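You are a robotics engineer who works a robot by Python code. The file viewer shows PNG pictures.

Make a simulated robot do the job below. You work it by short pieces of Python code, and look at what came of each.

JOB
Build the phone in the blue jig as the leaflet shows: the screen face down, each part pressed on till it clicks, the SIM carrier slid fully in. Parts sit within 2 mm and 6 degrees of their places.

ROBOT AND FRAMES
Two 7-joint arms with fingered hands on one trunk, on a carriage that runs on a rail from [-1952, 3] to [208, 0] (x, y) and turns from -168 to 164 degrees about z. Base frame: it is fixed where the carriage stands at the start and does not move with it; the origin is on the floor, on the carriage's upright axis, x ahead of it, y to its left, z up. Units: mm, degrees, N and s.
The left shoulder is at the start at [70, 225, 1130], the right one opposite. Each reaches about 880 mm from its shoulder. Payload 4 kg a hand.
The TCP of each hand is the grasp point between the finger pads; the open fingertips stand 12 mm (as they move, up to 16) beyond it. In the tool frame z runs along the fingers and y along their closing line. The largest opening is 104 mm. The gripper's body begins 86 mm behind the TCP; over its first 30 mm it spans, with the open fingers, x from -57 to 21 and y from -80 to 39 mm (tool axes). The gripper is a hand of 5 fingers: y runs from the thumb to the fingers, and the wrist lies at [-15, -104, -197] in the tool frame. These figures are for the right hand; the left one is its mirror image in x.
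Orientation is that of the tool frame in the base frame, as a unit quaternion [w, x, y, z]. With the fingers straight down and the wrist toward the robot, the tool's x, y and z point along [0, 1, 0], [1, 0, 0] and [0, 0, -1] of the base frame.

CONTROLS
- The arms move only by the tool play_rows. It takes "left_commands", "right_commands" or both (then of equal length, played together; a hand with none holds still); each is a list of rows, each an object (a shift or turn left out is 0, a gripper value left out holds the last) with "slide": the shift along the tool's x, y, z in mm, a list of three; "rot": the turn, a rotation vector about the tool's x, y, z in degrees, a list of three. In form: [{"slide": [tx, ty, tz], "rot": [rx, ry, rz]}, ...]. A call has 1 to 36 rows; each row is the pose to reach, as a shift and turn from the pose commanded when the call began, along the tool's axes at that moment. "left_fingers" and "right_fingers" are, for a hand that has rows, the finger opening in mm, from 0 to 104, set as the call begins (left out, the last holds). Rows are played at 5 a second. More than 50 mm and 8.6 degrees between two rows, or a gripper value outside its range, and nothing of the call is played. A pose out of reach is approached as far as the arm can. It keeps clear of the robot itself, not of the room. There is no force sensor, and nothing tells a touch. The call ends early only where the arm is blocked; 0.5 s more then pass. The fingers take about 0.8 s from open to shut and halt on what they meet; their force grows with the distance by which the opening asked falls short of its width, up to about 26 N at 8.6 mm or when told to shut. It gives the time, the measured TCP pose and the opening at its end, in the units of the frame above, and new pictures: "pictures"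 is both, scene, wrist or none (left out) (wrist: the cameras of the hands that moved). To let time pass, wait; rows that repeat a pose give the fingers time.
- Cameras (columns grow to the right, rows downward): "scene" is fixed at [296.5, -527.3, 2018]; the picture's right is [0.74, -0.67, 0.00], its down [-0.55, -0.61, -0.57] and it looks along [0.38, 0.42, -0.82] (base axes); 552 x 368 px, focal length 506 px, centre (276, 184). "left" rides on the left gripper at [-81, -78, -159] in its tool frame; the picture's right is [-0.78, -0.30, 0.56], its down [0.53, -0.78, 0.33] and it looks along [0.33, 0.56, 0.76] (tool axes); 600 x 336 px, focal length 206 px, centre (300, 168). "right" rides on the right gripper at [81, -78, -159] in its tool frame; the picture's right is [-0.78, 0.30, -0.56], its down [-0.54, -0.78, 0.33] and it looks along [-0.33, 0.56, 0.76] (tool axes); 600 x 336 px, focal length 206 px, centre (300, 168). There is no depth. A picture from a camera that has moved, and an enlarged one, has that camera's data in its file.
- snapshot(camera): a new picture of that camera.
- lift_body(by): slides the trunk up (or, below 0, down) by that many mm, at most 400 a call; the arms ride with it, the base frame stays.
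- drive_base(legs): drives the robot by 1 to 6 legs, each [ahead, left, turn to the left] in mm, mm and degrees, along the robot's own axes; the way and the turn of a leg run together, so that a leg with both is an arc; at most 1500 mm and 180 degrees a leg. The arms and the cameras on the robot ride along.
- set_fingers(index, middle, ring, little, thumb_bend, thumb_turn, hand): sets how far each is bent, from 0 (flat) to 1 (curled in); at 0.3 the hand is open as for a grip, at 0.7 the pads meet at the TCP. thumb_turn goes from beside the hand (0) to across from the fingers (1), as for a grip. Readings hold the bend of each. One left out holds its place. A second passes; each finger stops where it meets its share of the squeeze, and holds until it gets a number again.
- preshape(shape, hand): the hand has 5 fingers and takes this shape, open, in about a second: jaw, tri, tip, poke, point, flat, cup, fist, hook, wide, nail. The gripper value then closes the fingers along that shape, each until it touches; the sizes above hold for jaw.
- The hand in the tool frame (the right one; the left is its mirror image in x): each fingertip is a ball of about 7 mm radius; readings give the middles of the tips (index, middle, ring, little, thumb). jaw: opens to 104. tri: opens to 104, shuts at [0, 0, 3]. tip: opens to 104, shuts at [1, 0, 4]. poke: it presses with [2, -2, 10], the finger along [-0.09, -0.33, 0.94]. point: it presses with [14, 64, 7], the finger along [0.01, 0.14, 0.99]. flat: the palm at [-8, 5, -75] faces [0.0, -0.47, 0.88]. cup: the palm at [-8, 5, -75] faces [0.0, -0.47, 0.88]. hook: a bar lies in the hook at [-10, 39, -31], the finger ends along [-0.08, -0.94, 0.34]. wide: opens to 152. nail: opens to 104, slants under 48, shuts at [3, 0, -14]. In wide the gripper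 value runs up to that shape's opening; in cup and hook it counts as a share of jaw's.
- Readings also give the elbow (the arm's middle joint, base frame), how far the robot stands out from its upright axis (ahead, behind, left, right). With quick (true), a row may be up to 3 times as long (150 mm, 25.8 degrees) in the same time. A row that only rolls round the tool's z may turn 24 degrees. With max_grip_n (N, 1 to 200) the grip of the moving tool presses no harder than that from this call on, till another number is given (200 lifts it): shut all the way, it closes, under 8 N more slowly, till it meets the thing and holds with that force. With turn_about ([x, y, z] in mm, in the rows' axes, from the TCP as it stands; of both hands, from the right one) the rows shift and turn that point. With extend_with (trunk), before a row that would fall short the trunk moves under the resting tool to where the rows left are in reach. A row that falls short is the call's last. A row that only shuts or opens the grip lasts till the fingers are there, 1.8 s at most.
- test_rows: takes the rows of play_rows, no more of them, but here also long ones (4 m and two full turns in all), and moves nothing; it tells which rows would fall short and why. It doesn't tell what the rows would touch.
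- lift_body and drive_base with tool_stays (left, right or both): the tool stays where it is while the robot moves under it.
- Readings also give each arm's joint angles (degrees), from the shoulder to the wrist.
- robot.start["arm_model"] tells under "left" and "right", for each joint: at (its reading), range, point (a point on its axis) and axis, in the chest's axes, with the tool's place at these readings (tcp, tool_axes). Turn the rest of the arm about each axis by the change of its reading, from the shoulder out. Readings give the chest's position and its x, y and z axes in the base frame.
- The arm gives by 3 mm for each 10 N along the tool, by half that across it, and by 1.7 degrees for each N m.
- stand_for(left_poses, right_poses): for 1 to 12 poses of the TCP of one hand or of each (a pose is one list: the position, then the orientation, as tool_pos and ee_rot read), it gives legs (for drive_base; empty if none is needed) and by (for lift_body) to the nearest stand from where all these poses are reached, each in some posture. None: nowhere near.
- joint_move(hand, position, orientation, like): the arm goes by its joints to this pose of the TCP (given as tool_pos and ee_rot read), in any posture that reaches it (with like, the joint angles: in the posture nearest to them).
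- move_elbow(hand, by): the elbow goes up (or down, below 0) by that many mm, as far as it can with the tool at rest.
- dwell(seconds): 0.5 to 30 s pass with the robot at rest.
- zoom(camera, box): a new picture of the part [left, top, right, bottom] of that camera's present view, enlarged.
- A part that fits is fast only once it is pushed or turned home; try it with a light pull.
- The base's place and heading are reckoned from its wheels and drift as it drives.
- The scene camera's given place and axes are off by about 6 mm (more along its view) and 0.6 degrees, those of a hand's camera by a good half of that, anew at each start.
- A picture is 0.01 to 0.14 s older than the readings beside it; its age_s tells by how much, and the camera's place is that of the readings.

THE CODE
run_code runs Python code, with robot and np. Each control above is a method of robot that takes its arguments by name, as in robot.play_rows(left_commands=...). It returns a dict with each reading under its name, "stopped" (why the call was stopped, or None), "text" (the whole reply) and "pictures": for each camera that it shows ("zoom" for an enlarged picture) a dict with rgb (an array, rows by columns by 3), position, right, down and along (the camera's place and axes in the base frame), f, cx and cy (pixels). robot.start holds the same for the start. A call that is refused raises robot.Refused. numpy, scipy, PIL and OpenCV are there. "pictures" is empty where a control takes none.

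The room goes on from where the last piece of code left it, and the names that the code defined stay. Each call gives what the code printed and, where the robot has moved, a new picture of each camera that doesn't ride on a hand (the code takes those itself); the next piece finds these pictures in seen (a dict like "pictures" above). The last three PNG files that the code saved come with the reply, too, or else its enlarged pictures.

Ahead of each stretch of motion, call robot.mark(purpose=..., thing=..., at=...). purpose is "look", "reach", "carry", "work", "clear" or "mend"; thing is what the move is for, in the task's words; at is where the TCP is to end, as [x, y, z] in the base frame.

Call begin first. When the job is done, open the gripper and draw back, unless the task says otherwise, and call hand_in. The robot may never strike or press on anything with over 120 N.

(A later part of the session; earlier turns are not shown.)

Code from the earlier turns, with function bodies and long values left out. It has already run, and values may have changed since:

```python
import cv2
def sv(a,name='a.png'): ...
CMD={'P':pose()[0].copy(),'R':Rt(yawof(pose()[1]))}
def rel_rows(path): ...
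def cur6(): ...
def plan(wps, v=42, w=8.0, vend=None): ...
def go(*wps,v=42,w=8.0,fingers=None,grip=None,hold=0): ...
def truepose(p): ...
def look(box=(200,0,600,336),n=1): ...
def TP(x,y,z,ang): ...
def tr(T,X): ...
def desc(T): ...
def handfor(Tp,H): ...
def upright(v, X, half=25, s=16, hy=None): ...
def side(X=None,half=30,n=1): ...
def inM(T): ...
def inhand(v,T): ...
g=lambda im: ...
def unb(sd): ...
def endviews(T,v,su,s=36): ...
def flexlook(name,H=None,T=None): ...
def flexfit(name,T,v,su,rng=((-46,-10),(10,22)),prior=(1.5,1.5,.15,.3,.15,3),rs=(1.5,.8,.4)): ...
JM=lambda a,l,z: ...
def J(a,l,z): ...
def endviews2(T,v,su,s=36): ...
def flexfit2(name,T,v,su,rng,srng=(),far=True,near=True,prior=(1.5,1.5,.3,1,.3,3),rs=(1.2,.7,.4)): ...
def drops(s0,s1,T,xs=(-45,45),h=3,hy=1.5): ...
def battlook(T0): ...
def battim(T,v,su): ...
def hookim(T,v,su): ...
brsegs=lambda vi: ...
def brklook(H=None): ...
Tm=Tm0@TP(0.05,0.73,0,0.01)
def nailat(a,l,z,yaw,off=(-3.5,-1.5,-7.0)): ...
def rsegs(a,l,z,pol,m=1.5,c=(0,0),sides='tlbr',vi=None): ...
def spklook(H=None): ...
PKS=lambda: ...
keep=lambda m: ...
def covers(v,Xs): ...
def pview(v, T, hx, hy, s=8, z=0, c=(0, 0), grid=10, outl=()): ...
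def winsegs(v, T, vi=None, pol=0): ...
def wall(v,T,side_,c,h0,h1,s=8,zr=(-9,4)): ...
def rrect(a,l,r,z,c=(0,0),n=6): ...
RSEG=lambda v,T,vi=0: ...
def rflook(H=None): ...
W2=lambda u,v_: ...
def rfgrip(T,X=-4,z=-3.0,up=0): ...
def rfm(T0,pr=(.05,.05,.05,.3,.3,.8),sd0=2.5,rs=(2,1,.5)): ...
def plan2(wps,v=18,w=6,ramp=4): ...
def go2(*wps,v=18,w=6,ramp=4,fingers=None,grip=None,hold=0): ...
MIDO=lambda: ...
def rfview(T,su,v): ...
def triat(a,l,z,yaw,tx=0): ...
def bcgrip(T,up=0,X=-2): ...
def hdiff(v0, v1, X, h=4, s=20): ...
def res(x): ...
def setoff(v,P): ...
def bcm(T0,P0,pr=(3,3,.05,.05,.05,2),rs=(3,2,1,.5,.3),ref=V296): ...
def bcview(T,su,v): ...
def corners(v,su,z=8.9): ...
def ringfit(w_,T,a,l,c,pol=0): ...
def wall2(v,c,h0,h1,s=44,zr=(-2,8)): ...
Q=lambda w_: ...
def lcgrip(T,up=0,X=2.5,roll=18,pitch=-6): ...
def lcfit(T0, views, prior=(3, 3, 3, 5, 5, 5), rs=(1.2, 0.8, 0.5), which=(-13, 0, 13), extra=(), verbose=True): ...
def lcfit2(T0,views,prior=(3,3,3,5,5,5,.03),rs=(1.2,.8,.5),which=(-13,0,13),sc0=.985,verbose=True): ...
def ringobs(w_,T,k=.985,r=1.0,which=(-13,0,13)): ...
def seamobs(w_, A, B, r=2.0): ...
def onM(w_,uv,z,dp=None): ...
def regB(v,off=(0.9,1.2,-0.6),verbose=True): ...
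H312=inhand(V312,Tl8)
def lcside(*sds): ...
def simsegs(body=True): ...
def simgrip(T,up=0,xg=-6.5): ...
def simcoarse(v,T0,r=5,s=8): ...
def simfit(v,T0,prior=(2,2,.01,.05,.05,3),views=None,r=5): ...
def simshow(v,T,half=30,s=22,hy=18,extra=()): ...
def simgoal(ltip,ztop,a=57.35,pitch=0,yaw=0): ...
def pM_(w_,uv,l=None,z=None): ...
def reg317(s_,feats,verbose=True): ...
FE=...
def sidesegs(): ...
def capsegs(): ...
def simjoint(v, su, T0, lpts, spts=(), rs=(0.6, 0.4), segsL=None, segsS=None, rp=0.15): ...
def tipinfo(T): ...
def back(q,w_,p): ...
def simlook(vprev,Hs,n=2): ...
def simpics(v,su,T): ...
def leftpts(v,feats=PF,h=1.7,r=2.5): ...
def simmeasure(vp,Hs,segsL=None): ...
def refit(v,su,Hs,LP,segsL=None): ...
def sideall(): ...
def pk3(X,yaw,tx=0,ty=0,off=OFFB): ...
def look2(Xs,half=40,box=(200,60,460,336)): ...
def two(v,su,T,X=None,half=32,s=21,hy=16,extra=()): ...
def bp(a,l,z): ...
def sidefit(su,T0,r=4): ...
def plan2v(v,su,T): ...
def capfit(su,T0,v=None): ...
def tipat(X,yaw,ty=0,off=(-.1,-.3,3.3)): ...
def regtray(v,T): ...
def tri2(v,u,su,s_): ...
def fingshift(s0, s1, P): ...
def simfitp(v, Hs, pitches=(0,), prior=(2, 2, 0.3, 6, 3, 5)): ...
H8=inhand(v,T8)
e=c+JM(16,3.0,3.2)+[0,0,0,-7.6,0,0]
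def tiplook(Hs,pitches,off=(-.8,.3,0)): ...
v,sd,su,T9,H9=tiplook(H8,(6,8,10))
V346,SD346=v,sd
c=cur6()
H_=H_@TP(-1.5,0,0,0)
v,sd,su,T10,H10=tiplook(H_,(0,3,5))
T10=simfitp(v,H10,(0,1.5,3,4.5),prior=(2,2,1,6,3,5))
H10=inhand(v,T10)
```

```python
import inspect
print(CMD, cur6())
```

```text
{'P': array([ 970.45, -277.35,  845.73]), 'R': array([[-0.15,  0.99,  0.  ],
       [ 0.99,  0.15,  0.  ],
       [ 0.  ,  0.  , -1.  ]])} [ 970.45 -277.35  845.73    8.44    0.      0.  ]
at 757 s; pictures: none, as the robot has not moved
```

```python
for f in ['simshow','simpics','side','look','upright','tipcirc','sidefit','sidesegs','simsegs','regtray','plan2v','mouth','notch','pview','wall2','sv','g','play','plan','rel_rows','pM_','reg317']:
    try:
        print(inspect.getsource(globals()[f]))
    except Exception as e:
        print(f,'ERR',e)
print(desc(H10), inM(T10))
```

```text
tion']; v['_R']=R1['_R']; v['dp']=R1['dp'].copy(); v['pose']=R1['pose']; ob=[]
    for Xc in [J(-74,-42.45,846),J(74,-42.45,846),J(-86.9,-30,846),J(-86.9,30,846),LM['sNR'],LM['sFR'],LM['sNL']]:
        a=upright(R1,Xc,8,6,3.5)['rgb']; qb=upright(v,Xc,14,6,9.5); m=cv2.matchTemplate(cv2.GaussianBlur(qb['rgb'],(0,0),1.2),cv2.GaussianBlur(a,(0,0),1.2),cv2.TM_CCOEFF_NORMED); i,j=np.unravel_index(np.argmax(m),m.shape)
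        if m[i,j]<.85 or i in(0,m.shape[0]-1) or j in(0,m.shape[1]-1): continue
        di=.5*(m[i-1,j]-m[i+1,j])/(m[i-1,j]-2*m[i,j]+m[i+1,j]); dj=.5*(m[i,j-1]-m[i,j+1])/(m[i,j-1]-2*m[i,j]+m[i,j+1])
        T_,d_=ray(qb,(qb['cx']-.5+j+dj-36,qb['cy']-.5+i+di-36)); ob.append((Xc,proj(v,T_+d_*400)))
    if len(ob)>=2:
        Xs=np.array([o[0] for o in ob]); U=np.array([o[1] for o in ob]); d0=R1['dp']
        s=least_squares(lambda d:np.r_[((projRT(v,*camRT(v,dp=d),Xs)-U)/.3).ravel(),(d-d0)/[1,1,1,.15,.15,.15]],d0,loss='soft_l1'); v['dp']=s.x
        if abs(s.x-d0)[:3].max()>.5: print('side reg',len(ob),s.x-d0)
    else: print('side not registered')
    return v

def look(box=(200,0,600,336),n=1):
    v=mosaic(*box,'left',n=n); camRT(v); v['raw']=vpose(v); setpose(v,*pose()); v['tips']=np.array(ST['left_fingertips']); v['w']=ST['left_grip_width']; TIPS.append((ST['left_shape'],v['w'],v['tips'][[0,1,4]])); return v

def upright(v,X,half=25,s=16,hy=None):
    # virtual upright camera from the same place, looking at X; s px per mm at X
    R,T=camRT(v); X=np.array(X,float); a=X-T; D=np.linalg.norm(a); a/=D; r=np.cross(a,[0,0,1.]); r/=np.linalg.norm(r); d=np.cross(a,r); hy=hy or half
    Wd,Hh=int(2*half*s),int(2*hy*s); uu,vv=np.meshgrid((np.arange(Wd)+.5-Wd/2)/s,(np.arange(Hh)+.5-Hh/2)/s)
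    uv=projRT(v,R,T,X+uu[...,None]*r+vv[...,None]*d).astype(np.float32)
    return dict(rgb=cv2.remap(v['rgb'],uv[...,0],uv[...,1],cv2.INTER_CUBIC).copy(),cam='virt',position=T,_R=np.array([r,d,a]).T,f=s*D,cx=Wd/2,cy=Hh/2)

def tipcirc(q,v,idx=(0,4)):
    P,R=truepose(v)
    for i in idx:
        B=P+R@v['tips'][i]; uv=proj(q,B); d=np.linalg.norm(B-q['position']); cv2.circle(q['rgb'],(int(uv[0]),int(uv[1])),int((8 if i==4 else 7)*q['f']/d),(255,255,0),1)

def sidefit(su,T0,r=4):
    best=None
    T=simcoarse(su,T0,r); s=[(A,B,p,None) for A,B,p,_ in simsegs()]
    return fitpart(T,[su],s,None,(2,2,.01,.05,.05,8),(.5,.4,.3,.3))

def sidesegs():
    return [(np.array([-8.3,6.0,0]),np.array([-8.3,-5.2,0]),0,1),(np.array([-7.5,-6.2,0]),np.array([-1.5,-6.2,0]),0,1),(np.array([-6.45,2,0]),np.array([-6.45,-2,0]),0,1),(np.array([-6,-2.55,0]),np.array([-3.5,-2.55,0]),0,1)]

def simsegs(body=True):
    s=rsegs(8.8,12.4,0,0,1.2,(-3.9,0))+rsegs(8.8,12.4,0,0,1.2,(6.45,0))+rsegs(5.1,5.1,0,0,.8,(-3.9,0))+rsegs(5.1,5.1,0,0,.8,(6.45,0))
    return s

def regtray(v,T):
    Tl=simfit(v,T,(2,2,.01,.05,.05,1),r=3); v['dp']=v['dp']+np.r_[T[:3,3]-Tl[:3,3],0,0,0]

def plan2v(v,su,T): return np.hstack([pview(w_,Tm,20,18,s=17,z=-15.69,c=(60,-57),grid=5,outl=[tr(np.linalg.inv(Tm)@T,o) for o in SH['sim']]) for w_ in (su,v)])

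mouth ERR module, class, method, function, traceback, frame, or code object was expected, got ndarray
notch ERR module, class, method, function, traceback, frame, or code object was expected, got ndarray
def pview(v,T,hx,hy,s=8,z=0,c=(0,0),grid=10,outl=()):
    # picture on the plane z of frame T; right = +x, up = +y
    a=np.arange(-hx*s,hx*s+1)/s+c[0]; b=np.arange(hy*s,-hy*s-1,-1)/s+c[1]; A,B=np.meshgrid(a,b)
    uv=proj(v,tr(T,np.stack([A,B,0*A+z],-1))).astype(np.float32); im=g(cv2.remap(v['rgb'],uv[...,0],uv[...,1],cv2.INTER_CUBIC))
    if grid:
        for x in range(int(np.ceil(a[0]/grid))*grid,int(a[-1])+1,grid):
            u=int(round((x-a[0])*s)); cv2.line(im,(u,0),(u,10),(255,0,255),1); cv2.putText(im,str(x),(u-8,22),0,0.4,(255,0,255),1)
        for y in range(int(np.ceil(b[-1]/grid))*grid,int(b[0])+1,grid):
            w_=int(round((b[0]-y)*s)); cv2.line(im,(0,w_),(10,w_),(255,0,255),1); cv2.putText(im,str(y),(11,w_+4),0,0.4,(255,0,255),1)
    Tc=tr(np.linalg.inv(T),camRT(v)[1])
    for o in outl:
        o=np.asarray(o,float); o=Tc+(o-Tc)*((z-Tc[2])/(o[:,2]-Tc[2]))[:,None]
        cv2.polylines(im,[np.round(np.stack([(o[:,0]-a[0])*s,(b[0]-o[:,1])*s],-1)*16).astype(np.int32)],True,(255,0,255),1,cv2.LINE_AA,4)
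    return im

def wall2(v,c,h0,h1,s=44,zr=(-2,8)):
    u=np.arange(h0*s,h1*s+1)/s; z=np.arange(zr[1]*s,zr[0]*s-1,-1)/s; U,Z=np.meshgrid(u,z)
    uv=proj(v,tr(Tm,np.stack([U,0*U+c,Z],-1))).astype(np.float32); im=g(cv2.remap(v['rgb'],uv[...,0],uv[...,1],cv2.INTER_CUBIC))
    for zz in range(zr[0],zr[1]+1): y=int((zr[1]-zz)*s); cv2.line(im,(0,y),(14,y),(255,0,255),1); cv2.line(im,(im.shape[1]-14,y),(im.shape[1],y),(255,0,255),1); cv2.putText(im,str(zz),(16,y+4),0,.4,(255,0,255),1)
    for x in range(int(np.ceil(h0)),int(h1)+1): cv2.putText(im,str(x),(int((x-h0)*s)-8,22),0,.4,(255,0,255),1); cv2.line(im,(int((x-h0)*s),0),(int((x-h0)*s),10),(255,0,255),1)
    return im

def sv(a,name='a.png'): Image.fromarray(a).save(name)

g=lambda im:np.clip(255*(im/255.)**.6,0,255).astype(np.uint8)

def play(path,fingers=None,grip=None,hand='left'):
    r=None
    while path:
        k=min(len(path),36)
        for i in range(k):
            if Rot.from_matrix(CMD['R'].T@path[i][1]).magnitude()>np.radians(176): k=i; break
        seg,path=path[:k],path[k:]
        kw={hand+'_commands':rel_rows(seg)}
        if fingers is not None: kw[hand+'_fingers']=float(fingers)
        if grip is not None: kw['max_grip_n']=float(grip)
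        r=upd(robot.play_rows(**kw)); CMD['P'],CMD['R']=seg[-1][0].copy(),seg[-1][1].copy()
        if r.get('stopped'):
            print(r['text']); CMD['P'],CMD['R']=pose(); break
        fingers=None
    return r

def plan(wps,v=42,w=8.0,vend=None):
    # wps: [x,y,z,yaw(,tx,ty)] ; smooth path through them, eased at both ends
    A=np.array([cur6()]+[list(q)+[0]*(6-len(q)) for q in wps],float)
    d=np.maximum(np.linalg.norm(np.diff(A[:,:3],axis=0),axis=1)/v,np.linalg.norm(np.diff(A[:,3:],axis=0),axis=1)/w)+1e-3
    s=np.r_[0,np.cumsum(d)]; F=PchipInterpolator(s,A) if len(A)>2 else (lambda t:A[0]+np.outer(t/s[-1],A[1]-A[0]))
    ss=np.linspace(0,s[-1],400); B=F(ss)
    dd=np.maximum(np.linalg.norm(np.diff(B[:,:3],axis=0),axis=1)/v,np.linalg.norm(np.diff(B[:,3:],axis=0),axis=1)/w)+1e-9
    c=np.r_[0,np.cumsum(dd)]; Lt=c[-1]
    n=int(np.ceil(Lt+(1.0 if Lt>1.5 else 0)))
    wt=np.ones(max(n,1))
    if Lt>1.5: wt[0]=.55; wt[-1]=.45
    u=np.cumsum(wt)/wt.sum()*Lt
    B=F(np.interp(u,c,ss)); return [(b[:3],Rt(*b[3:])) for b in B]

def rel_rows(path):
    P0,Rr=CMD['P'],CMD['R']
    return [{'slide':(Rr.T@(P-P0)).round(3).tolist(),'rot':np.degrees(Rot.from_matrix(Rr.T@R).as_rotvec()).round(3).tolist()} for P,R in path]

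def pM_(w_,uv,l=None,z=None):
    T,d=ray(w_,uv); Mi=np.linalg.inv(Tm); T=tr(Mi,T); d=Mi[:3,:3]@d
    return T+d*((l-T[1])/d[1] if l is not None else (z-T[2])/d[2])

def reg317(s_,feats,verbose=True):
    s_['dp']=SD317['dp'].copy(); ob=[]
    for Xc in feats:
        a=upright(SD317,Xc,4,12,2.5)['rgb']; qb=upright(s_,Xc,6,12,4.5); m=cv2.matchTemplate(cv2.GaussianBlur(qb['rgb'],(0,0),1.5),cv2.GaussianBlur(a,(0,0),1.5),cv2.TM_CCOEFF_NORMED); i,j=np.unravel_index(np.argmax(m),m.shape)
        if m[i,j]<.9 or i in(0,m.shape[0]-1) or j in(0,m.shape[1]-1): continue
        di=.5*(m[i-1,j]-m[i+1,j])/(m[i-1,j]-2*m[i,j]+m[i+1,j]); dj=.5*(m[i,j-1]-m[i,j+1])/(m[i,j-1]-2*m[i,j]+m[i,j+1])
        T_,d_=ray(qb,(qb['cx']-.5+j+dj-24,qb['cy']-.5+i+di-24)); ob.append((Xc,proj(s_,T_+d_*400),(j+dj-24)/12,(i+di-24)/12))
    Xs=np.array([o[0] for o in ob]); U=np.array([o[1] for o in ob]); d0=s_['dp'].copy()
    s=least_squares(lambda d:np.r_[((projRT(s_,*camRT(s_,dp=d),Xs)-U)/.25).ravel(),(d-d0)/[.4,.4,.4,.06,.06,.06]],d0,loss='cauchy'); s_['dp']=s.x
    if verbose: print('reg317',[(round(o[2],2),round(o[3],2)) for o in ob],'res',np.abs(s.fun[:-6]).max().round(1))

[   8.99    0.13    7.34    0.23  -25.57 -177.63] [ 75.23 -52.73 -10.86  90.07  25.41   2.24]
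at 757 s; pictures: none, as the robot has not moved
```

```python
v,sd,su,T11,H11=tiplook(H10,(0,))
sv(two(v,su,T11),'a.png')
print(v['tips'])
```

```text
side reg 5 [-0.01 -0.07 -0.71 -0.02  0.01  0.02]
0 fitpart [] edges 14 rms 0.57 sd [0.11 0.18 0.29 0.26 0.43 0.37]
M [ 75.09 -52.81 -10.73  91.13  25.49   2.71] H [   8.92   -0.01    7.21   -0.83  -25.65 -177.16] w 12.4
ball mid in tray [-9.64  0.29 -0.53] index [ -8.88 -13.3    0.18] thumb [-10.44  14.11  -0.71] tip [ 74.82 -42.65 -17.29]
[[  0.9  13.4   3.8]
 [  8.   -4.5 -53. ]
 [ 24.5  -6.1 -61.2]
 [ 36.8  -7.9 -66.1]
 [ -0.7 -14.    2.7]]
at 757 s; pictures: a.png
```

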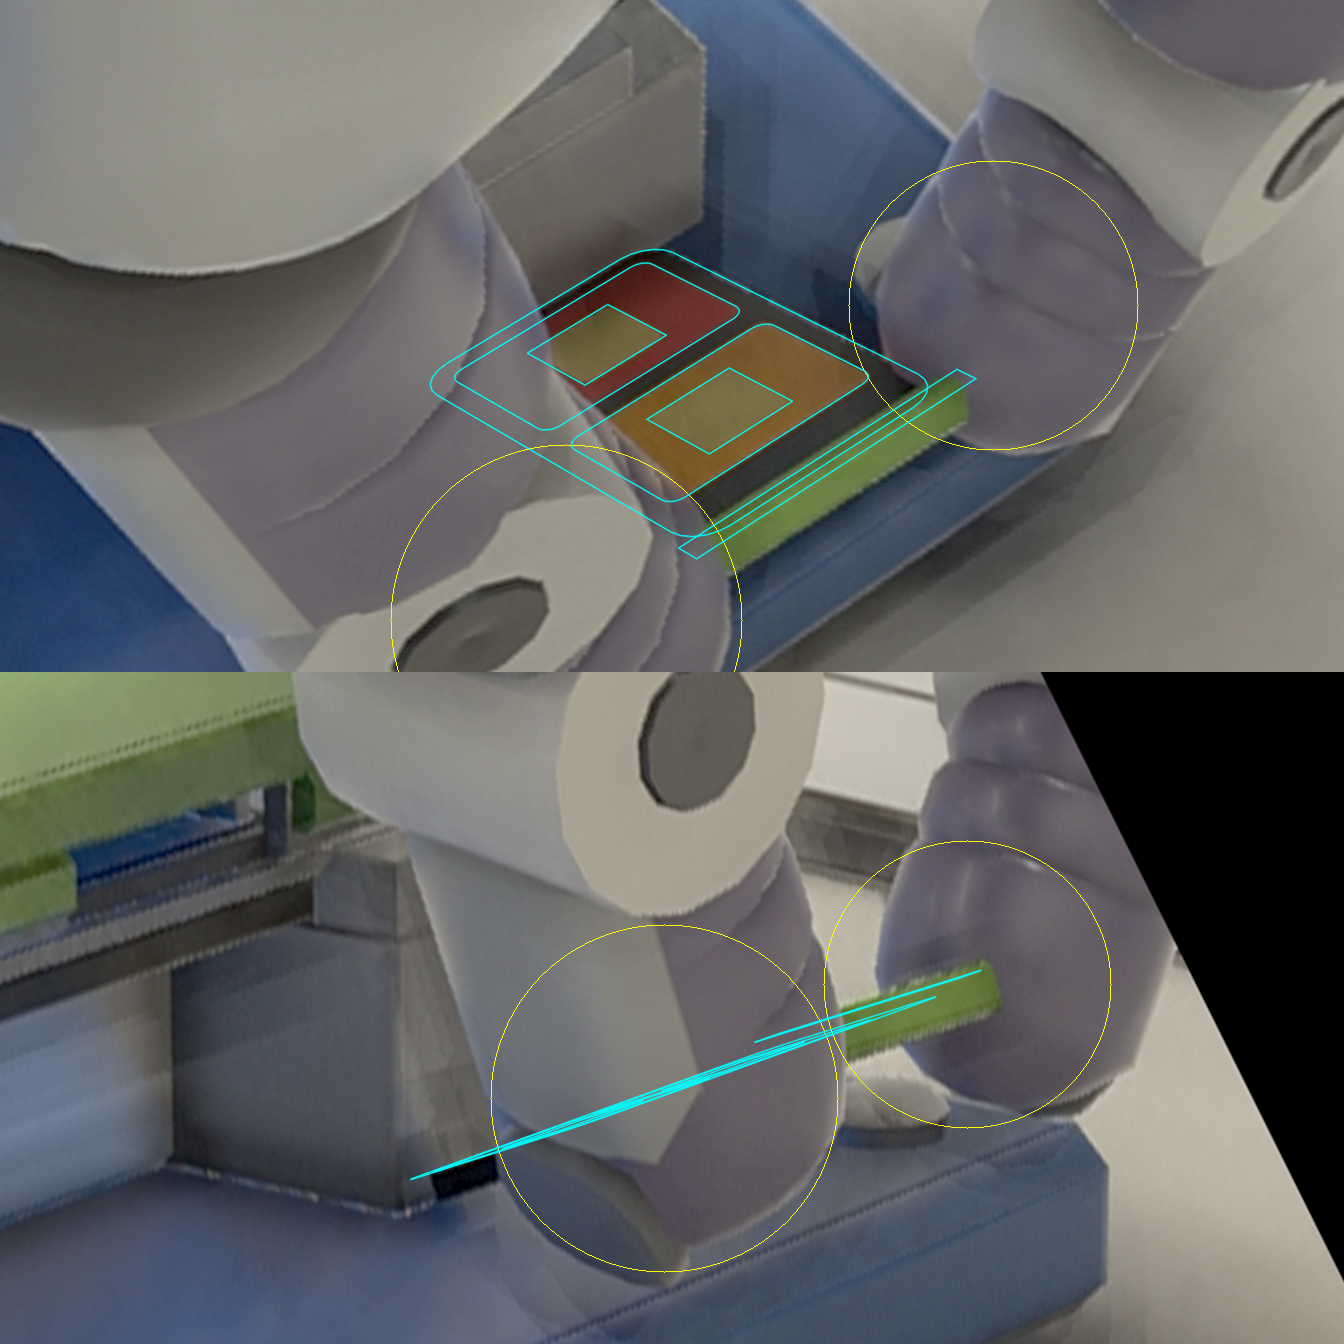

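```python
Tg=simgoal(-42,4.5,pitch=3); hg=handfor(Tg,H11); print(hg)
c=cur6(); print(robot.test_rows(left_commands=rel_rows(plan([list(c+JM(0,-6,8)),list(hg+JM(0,-8,0)),list(hg),list(hg+JM(0,14,-1))],10,5)))['text'])
robot.mark(purpose='mend',thing='SIM carrier',at=list((c+JM(0,-2.5,5))[:3]))
go(list(c+JM(0,-.8,0)),v=2,fingers=0,grip=8,hold=2)
go(list(c+JM(0,-2.5,5)),v=2)
v,sd,su,T12,H12=tiplook(H11,(0,-8,8,16))
sv(two(v,su,T12),'a.png')
```

```text
[ 952.29 -282.84  857.65    8.62   -2.6    22.61]
left hand would fall short: row 4, 5, 6, 7, 8, 9 (row 4: the arm is stretched; short by 4.0 mm and 5.0 degrees; no clear posture reaches the last pose from here; it does with the tool turned by [-18.0, -22.0, -9.0] degrees about the base axes; with extend_with the robot looks for a place from which the rows are in reach)
left fingertips at the last pose, as now bent (base frame): [[964.0, -265.0, 854.0], [946.0, -282.0, 909.0], [941.0, -270.0, 923.0], [938.0, -261.0, 932.0], [936.0, -269.0, 854.0]]
t 757.8 at [ 969.7 -277.9  846.7] err [-0.87  0.24  0.97] rot err [0.16 0.01 0.07] w 8.5
t 759.2 at [ 969.4 -279.7  852.6] err [-1.42  0.12  1.87] rot err [0.16 0.01 0.07] w 0.1
side reg 5 [ 0.08 -0.03 -0.7  -0.02  0.02  0.03]
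-8 fitpart [] edges 6 rms 1.06 sd [0.13 0.19 0.3  0.66 1.01 0.55]
M [ 73.27 -56.83  -3.78  91.92  20.32   3.74] H [   7.41   -1.84    5.24   -1.64  -20.42 -176.16] w 0.1
ball mid in tray [-7.6  -1.49 -0.87] index [-8.53 -5.61 -1.58] thumb [-5.85  3.04  0.23] tip [ 72.81 -46.13  -9.4 ]
at 767 s; pictures: scene, a.png
```

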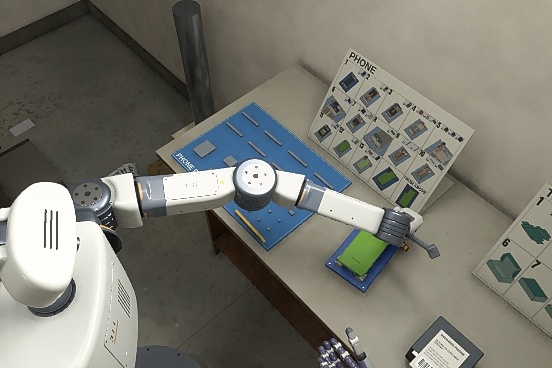

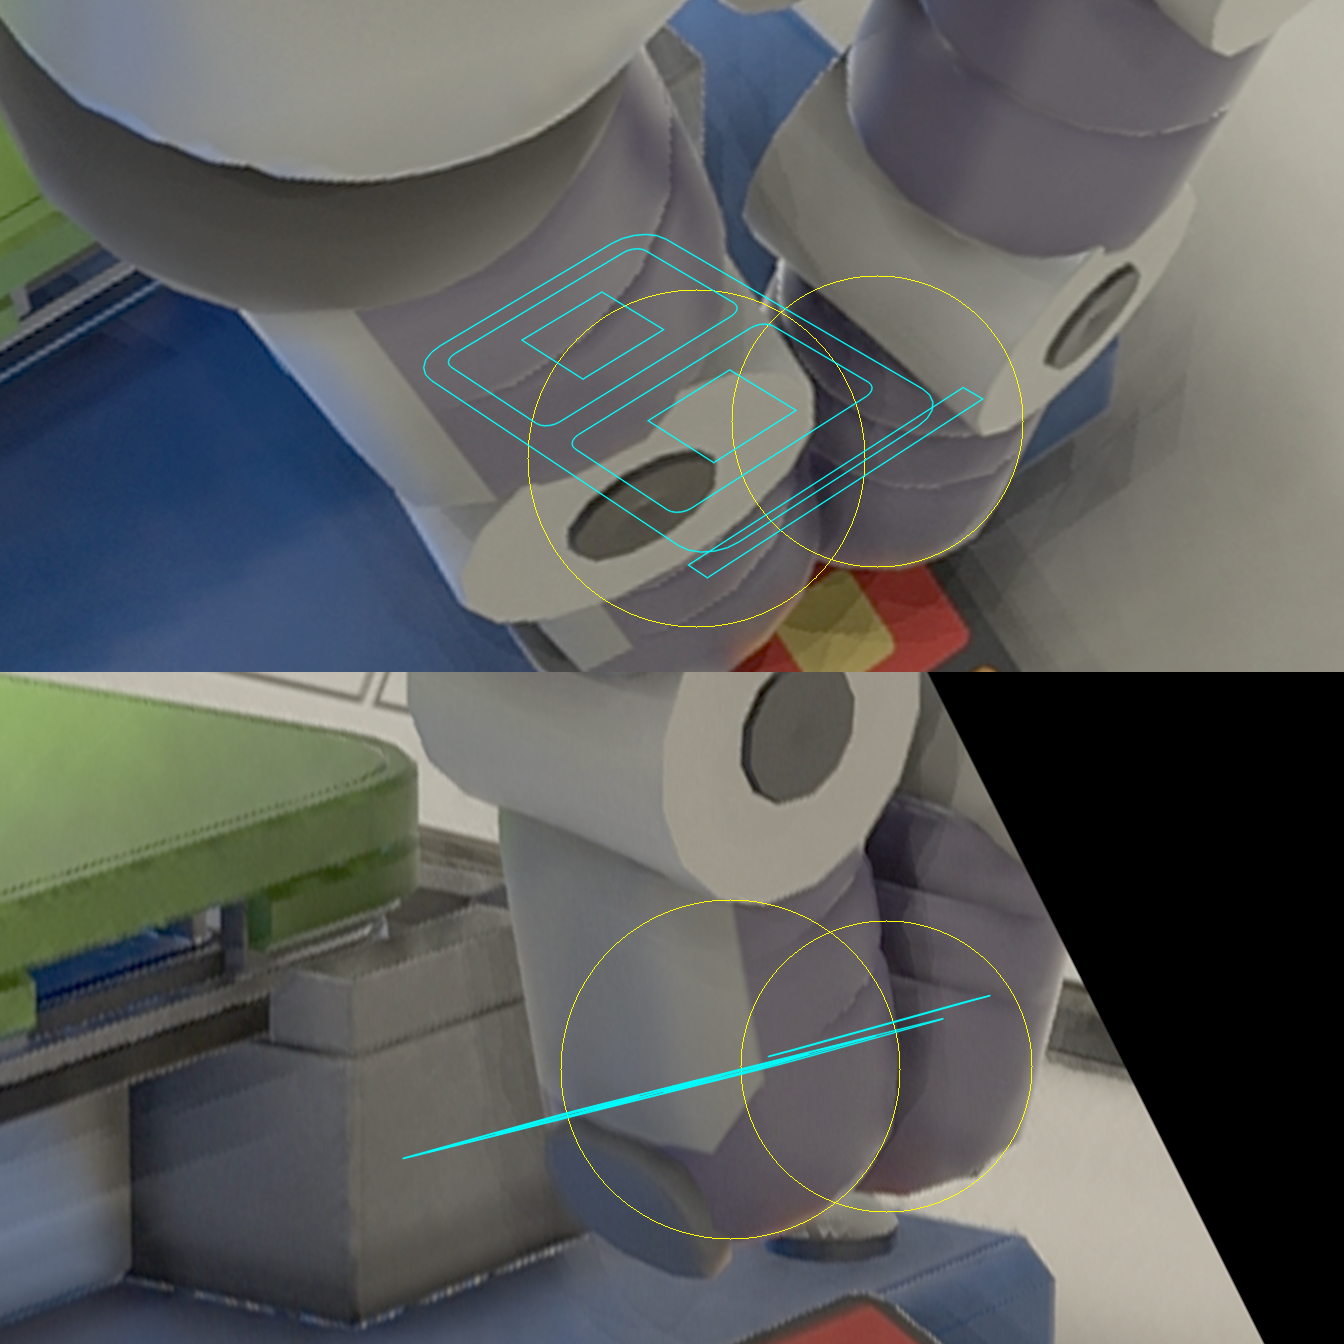

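```python
sd2=side(tr(Tm,[65,-70,-18]),70); reg317(sd2,FE[:5],False); su2=unb(sd2)
v2=look((200,60,520,336))
a=upright(su2,tr(Tm,[70,-68,-18]),45,15,24)['rgb']; b=upright(v2,tr(Tm,[70,-68,-18]),45,15,26)['rgb']
sv(np.vstack([g(a),g(b)]),'a.png')
```

```text
side reg 5 [-0.06 -0.23 -0.55 -0.03  0.01  0.03]
at 772 s; pictures: a.png
```

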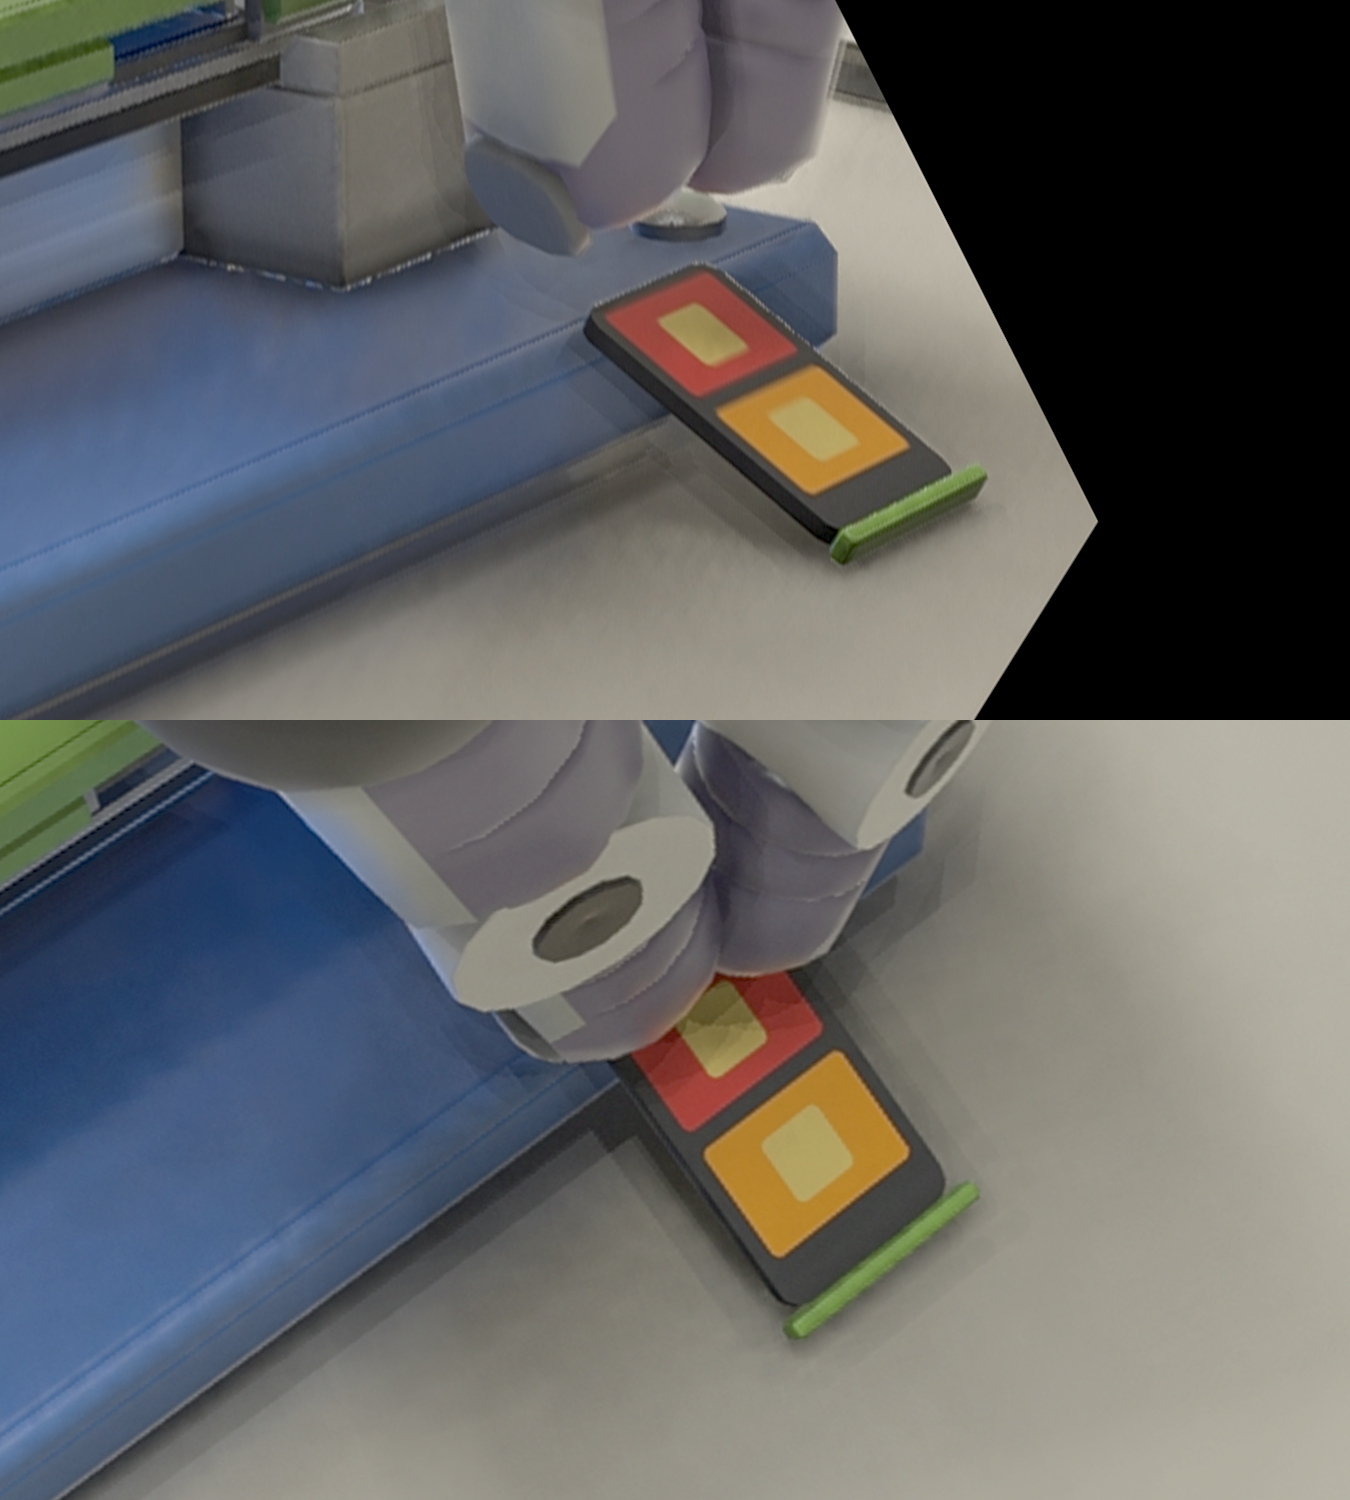

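```python
rows=[]
for n in (314,315,316,317):
    s_=unb(globals()['SD%d'%n]); q=upright(s_,tr(Tm,[57,-45,3]),26,26,7.5); im=g(q['rgb']); cv2.putText(im,str(n),(5,20),0,.7,(255,0,255),2); rows.append(im)
sv(np.vstack(rows),'a.png')
rows=[]
for n in (312,313,314,315,316,317):
    w_=globals()['V%d'%n]; P,R=truepose(w_); q=upright(w_,P+R@[4,0,6],22,16,14); im=g(q['rgb']); cv2.putText(im,str(n),(5,20),0,.7,(255,0,255),2); rows.append(im)
    print(n,tr(np.linalg.inv(Tm),P),w_['w'],w_['tips'][[0,4]].tolist())
sv(np.vstack([np.hstack(rows[i:i+2]) for i in (0,2,4)]),'b.png')
print(desc(H312))
```

```text
312 [60.97 24.69  2.36] 13.5 [[-2.8, 13.3, -13.6], [-2.8, -15.0, -15.4]]
313 [60.78 24.92  0.73] 13.6 [[-2.8, 13.3, -13.6], [-2.8, -15.0, -15.4]]
314 [60.79 25.02  0.25] 20.0 [[-3.1, 15.8, -13.0], [-2.4, -18.4, -15.6]]
315 [56.63 24.41  2.48] 5.9 [[-4.2, 9.2, -14.6], [-2.9, -11.4, -14.5]]
316 [57.89 22.18 -0.36] 4.8 [[-4.0, 7.3, -16.3], [-3.0, -6.4, -17.3]]
317 [55.6  31.06 21.04] 5.4 [[-3.0, 10.4, -13.6], [-2.9, -9.8, -15.1]]
[ -6.51  -0.45  -9.35  -5.91   5.43 179.12]
at 772 s; pictures: a.png, b.png
```

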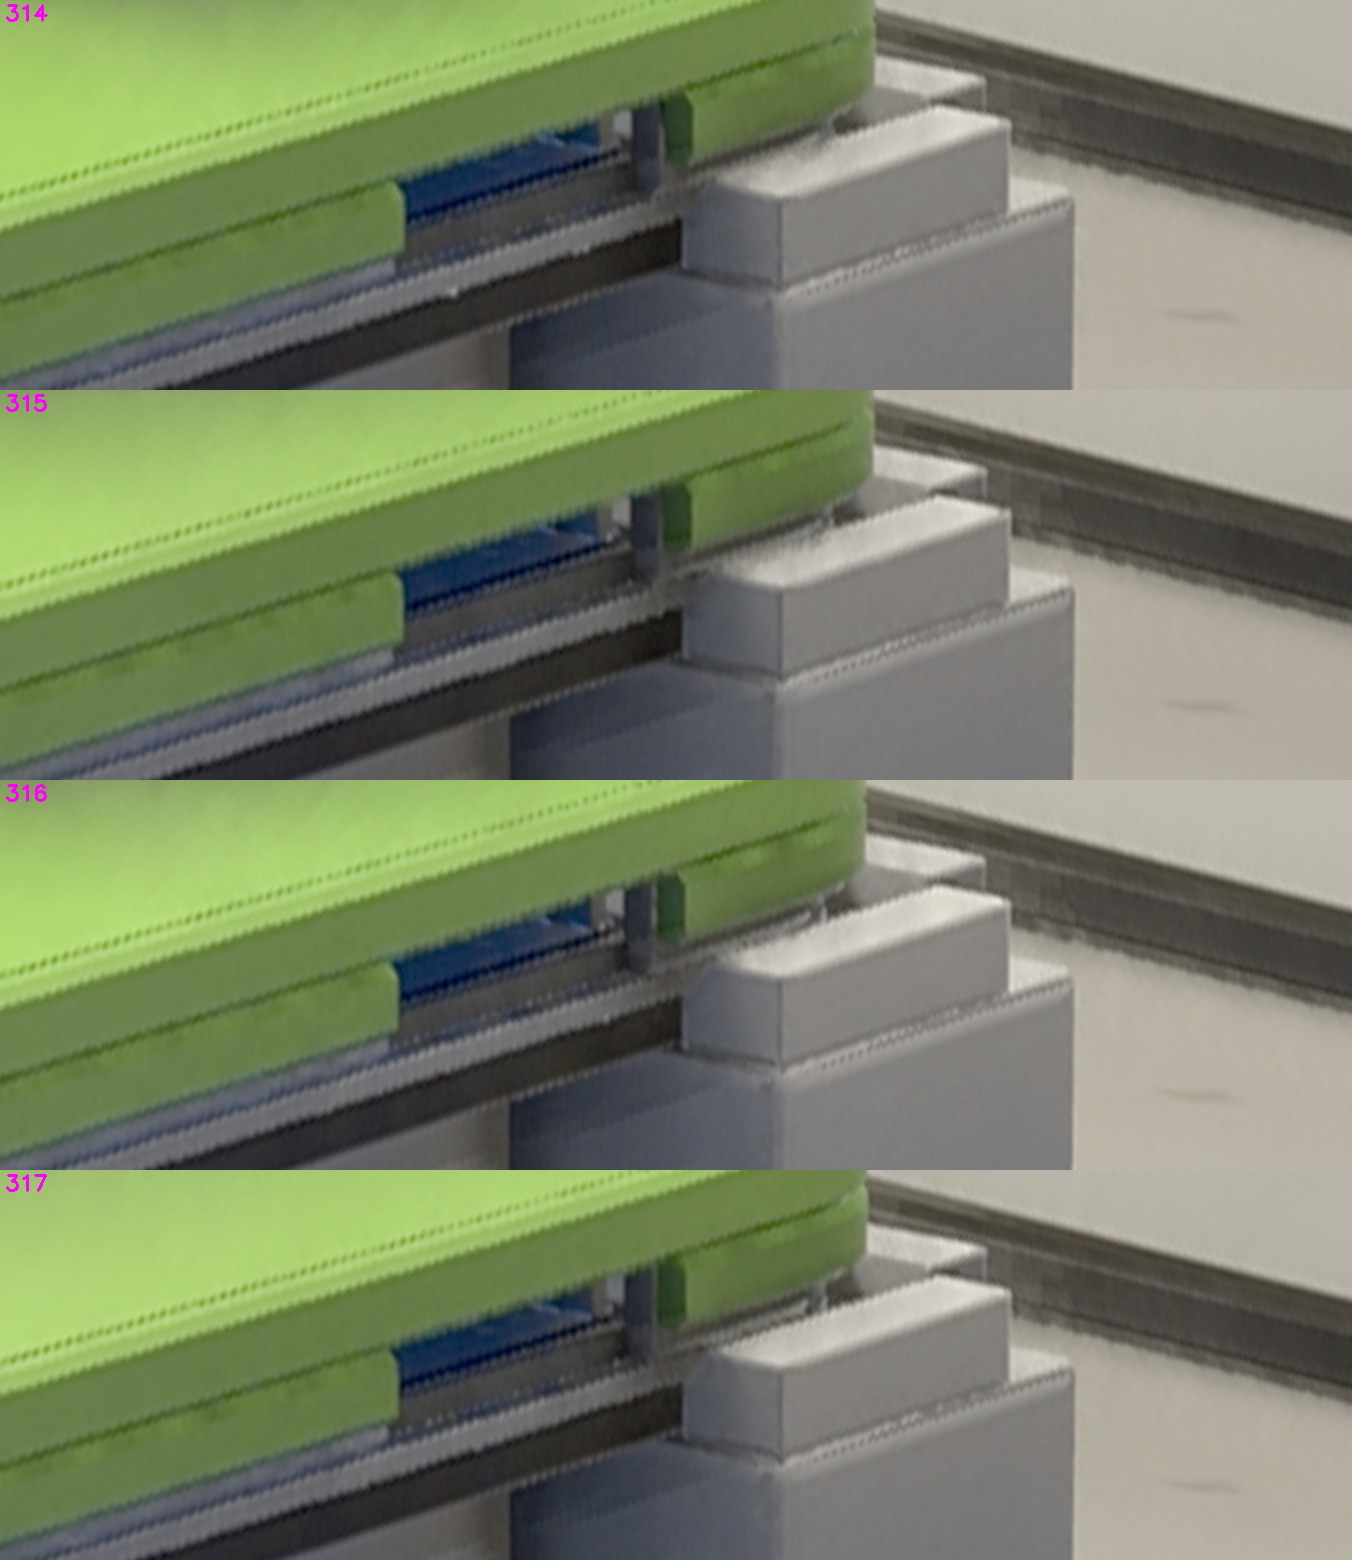

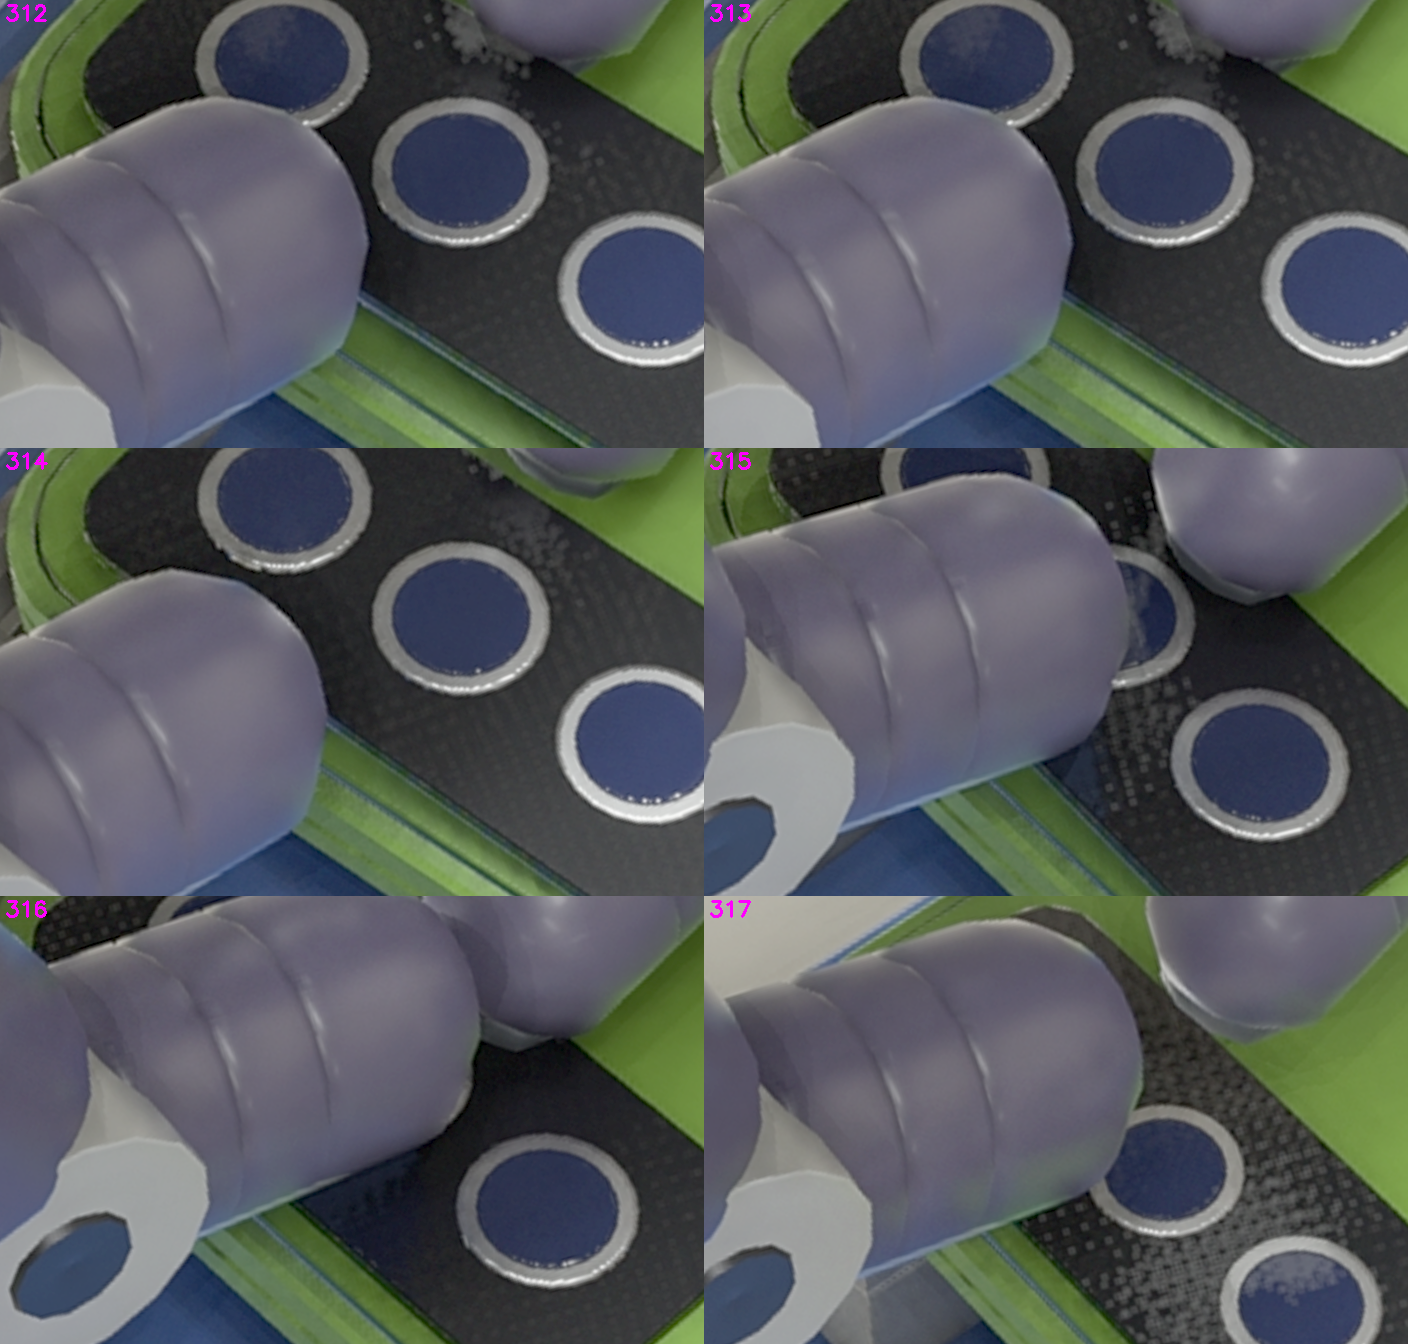

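```python
for n in range(324,348):
    w_=globals()['V%d'%n]; P,R=truepose(w_); print(n,tr(np.linalg.inv(Tm),P),w_['w'],w_['tips'][[0,4]].tolist())
rows=[]
for n in (328,329,330,331,332):
    s_=unb(globals()['SD%d'%n]); q=upright(s_,tr(Tm,[57,-50,3]),28,24,6.2); im=g(q['rgb']); cv2.putText(im,str(n),(5,20),0,.7,(255,0,255),2); rows.append(im)
sv(np.vstack(rows),'a.png')
rows=[]
for n in (327,328,329,330,331,332):
    w_=globals()['V%d'%n]; P,R=truepose(w_); q=upright(w_,P+R@[0,0,-8],22,16,14); im=g(q['rgb']); cv2.putText(im,str(n),(5,20),0,.7,(255,0,255),2); rows.append(im)
sv(np.vstack([np.hstack(rows[i:i+2]) for i in (0,2,4)]),'b.png')
```

```text
324 [ 37.96 124.03 -32.02] 17.0 [[-2.9, 16.3, -12.9], [-3.3, -17.2, -15.3]]
325 [ 38.49 124.97 -35.27] 17.3 [[-2.4, 15.4, -14.3], [-3.3, -17.2, -15.3]]
326 [ 36.81 124.9  -36.29] 11.2 [[-3.0, 12.0, -14.1], [-2.7, -13.6, -15.2]]
327 [ 36.1  123.01 -22.43] 10.5 [[-3.0, 12.0, -14.1], [-2.0, -13.8, -15.6]]
328 [ 58.14 -59.97  -6.11] 10.4 [[-3.6, 12.8, -14.5], [-2.6, -13.5, -14.7]]
329 [ 58.94 -54.82  -6.71] 10.4 [[-3.6, 12.8, -14.5], [-2.6, -13.5, -14.7]]
330 [ 58.76 -51.66  -6.31] 10.4 [[-3.6, 12.8, -14.5], [-2.6, -13.5, -14.7]]
331 [ 58.6  -45.95  -6.22] 0.0 [[-4.5, 5.4, -12.5], [-2.2, -6.4, -15.4]]
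332 [ 58.37 -47.71  -3.25] 0.0 [[-1.2, 1.7, 3.3], [-6.4, -3.5, -41.1]]
333 [ 56.55 -53.12  -7.45] 0.0 [[-2.3, -0.9, 3.2], [-6.4, -3.5, -41.1]]
334 [ 77.39 -66.61 -12.16] 0.0 [[-3.2, 1.5, 3.2], [-6.4, -3.5, -41.1]]
335 [ 73.59 -67.81 -11.36] 0.0 [[-3.2, 1.5, 3.2], [-6.4, -3.5, -41.1]]
336 [ 54.59 -71.51 -13.16] 0.0 [[-3.2, 1.5, 3.2], [-6.4, -3.5, -41.1]]
337 [ 53.09 -69.61 -13.16] 0.0 [[-3.2, 1.5, 3.2], [-6.4, -3.5, -41.1]]
338 [ 56.56 -48.66  -7.37] 0.0 [[-1.9, 0.7, 3.5], [-6.4, -3.5, -41.1]]
339 [ 56.56 -53.46  -7.87] 0.0 [[-1.9, 0.7, 3.5], [-6.4, -3.5, -41.1]]
340 [ 61.65 -71.13   4.7 ] 23.0 [[-1.3, 15.3, 3.4], [-0.4, -16.5, 1.6]]
341 [ 58.95 -69.17  -2.04] 21.0 [[-0.7, 17.1, 4.2], [0.5, -18.7, 2.9]]
342 [ 60.35 -70.16 -12.74] 21.0 [[-0.7, 17.1, 4.2], [0.5, -18.7, 2.9]]
343 [ 59.05 -69.45 -13.44] 21.2 [[-0.7, 17.1, 4.2], [0.5, -18.7, 2.9]]
344 [ 59.05 -69.45 -13.44] 14.9 [[-0.8, 14.2, 4.3], [0.4, -14.9, 2.9]]
345 [ 59.14 -69.95  -7.54] 14.3 [[0.0, 14.1, 4.3], [0.2, -14.4, 3.4]]
346 [ 75.14 -66.95  -4.34] 14.3 [[-1.2, 13.9, 3.7], [-0.1, -14.8, 3.2]]
347 [ 75.14 -61.75  -3.54] 12.4 [[0.9, 13.4, 3.8], [-0.7, -14.0, 2.7]]
at 772 s; pictures: a.png, b.png
```

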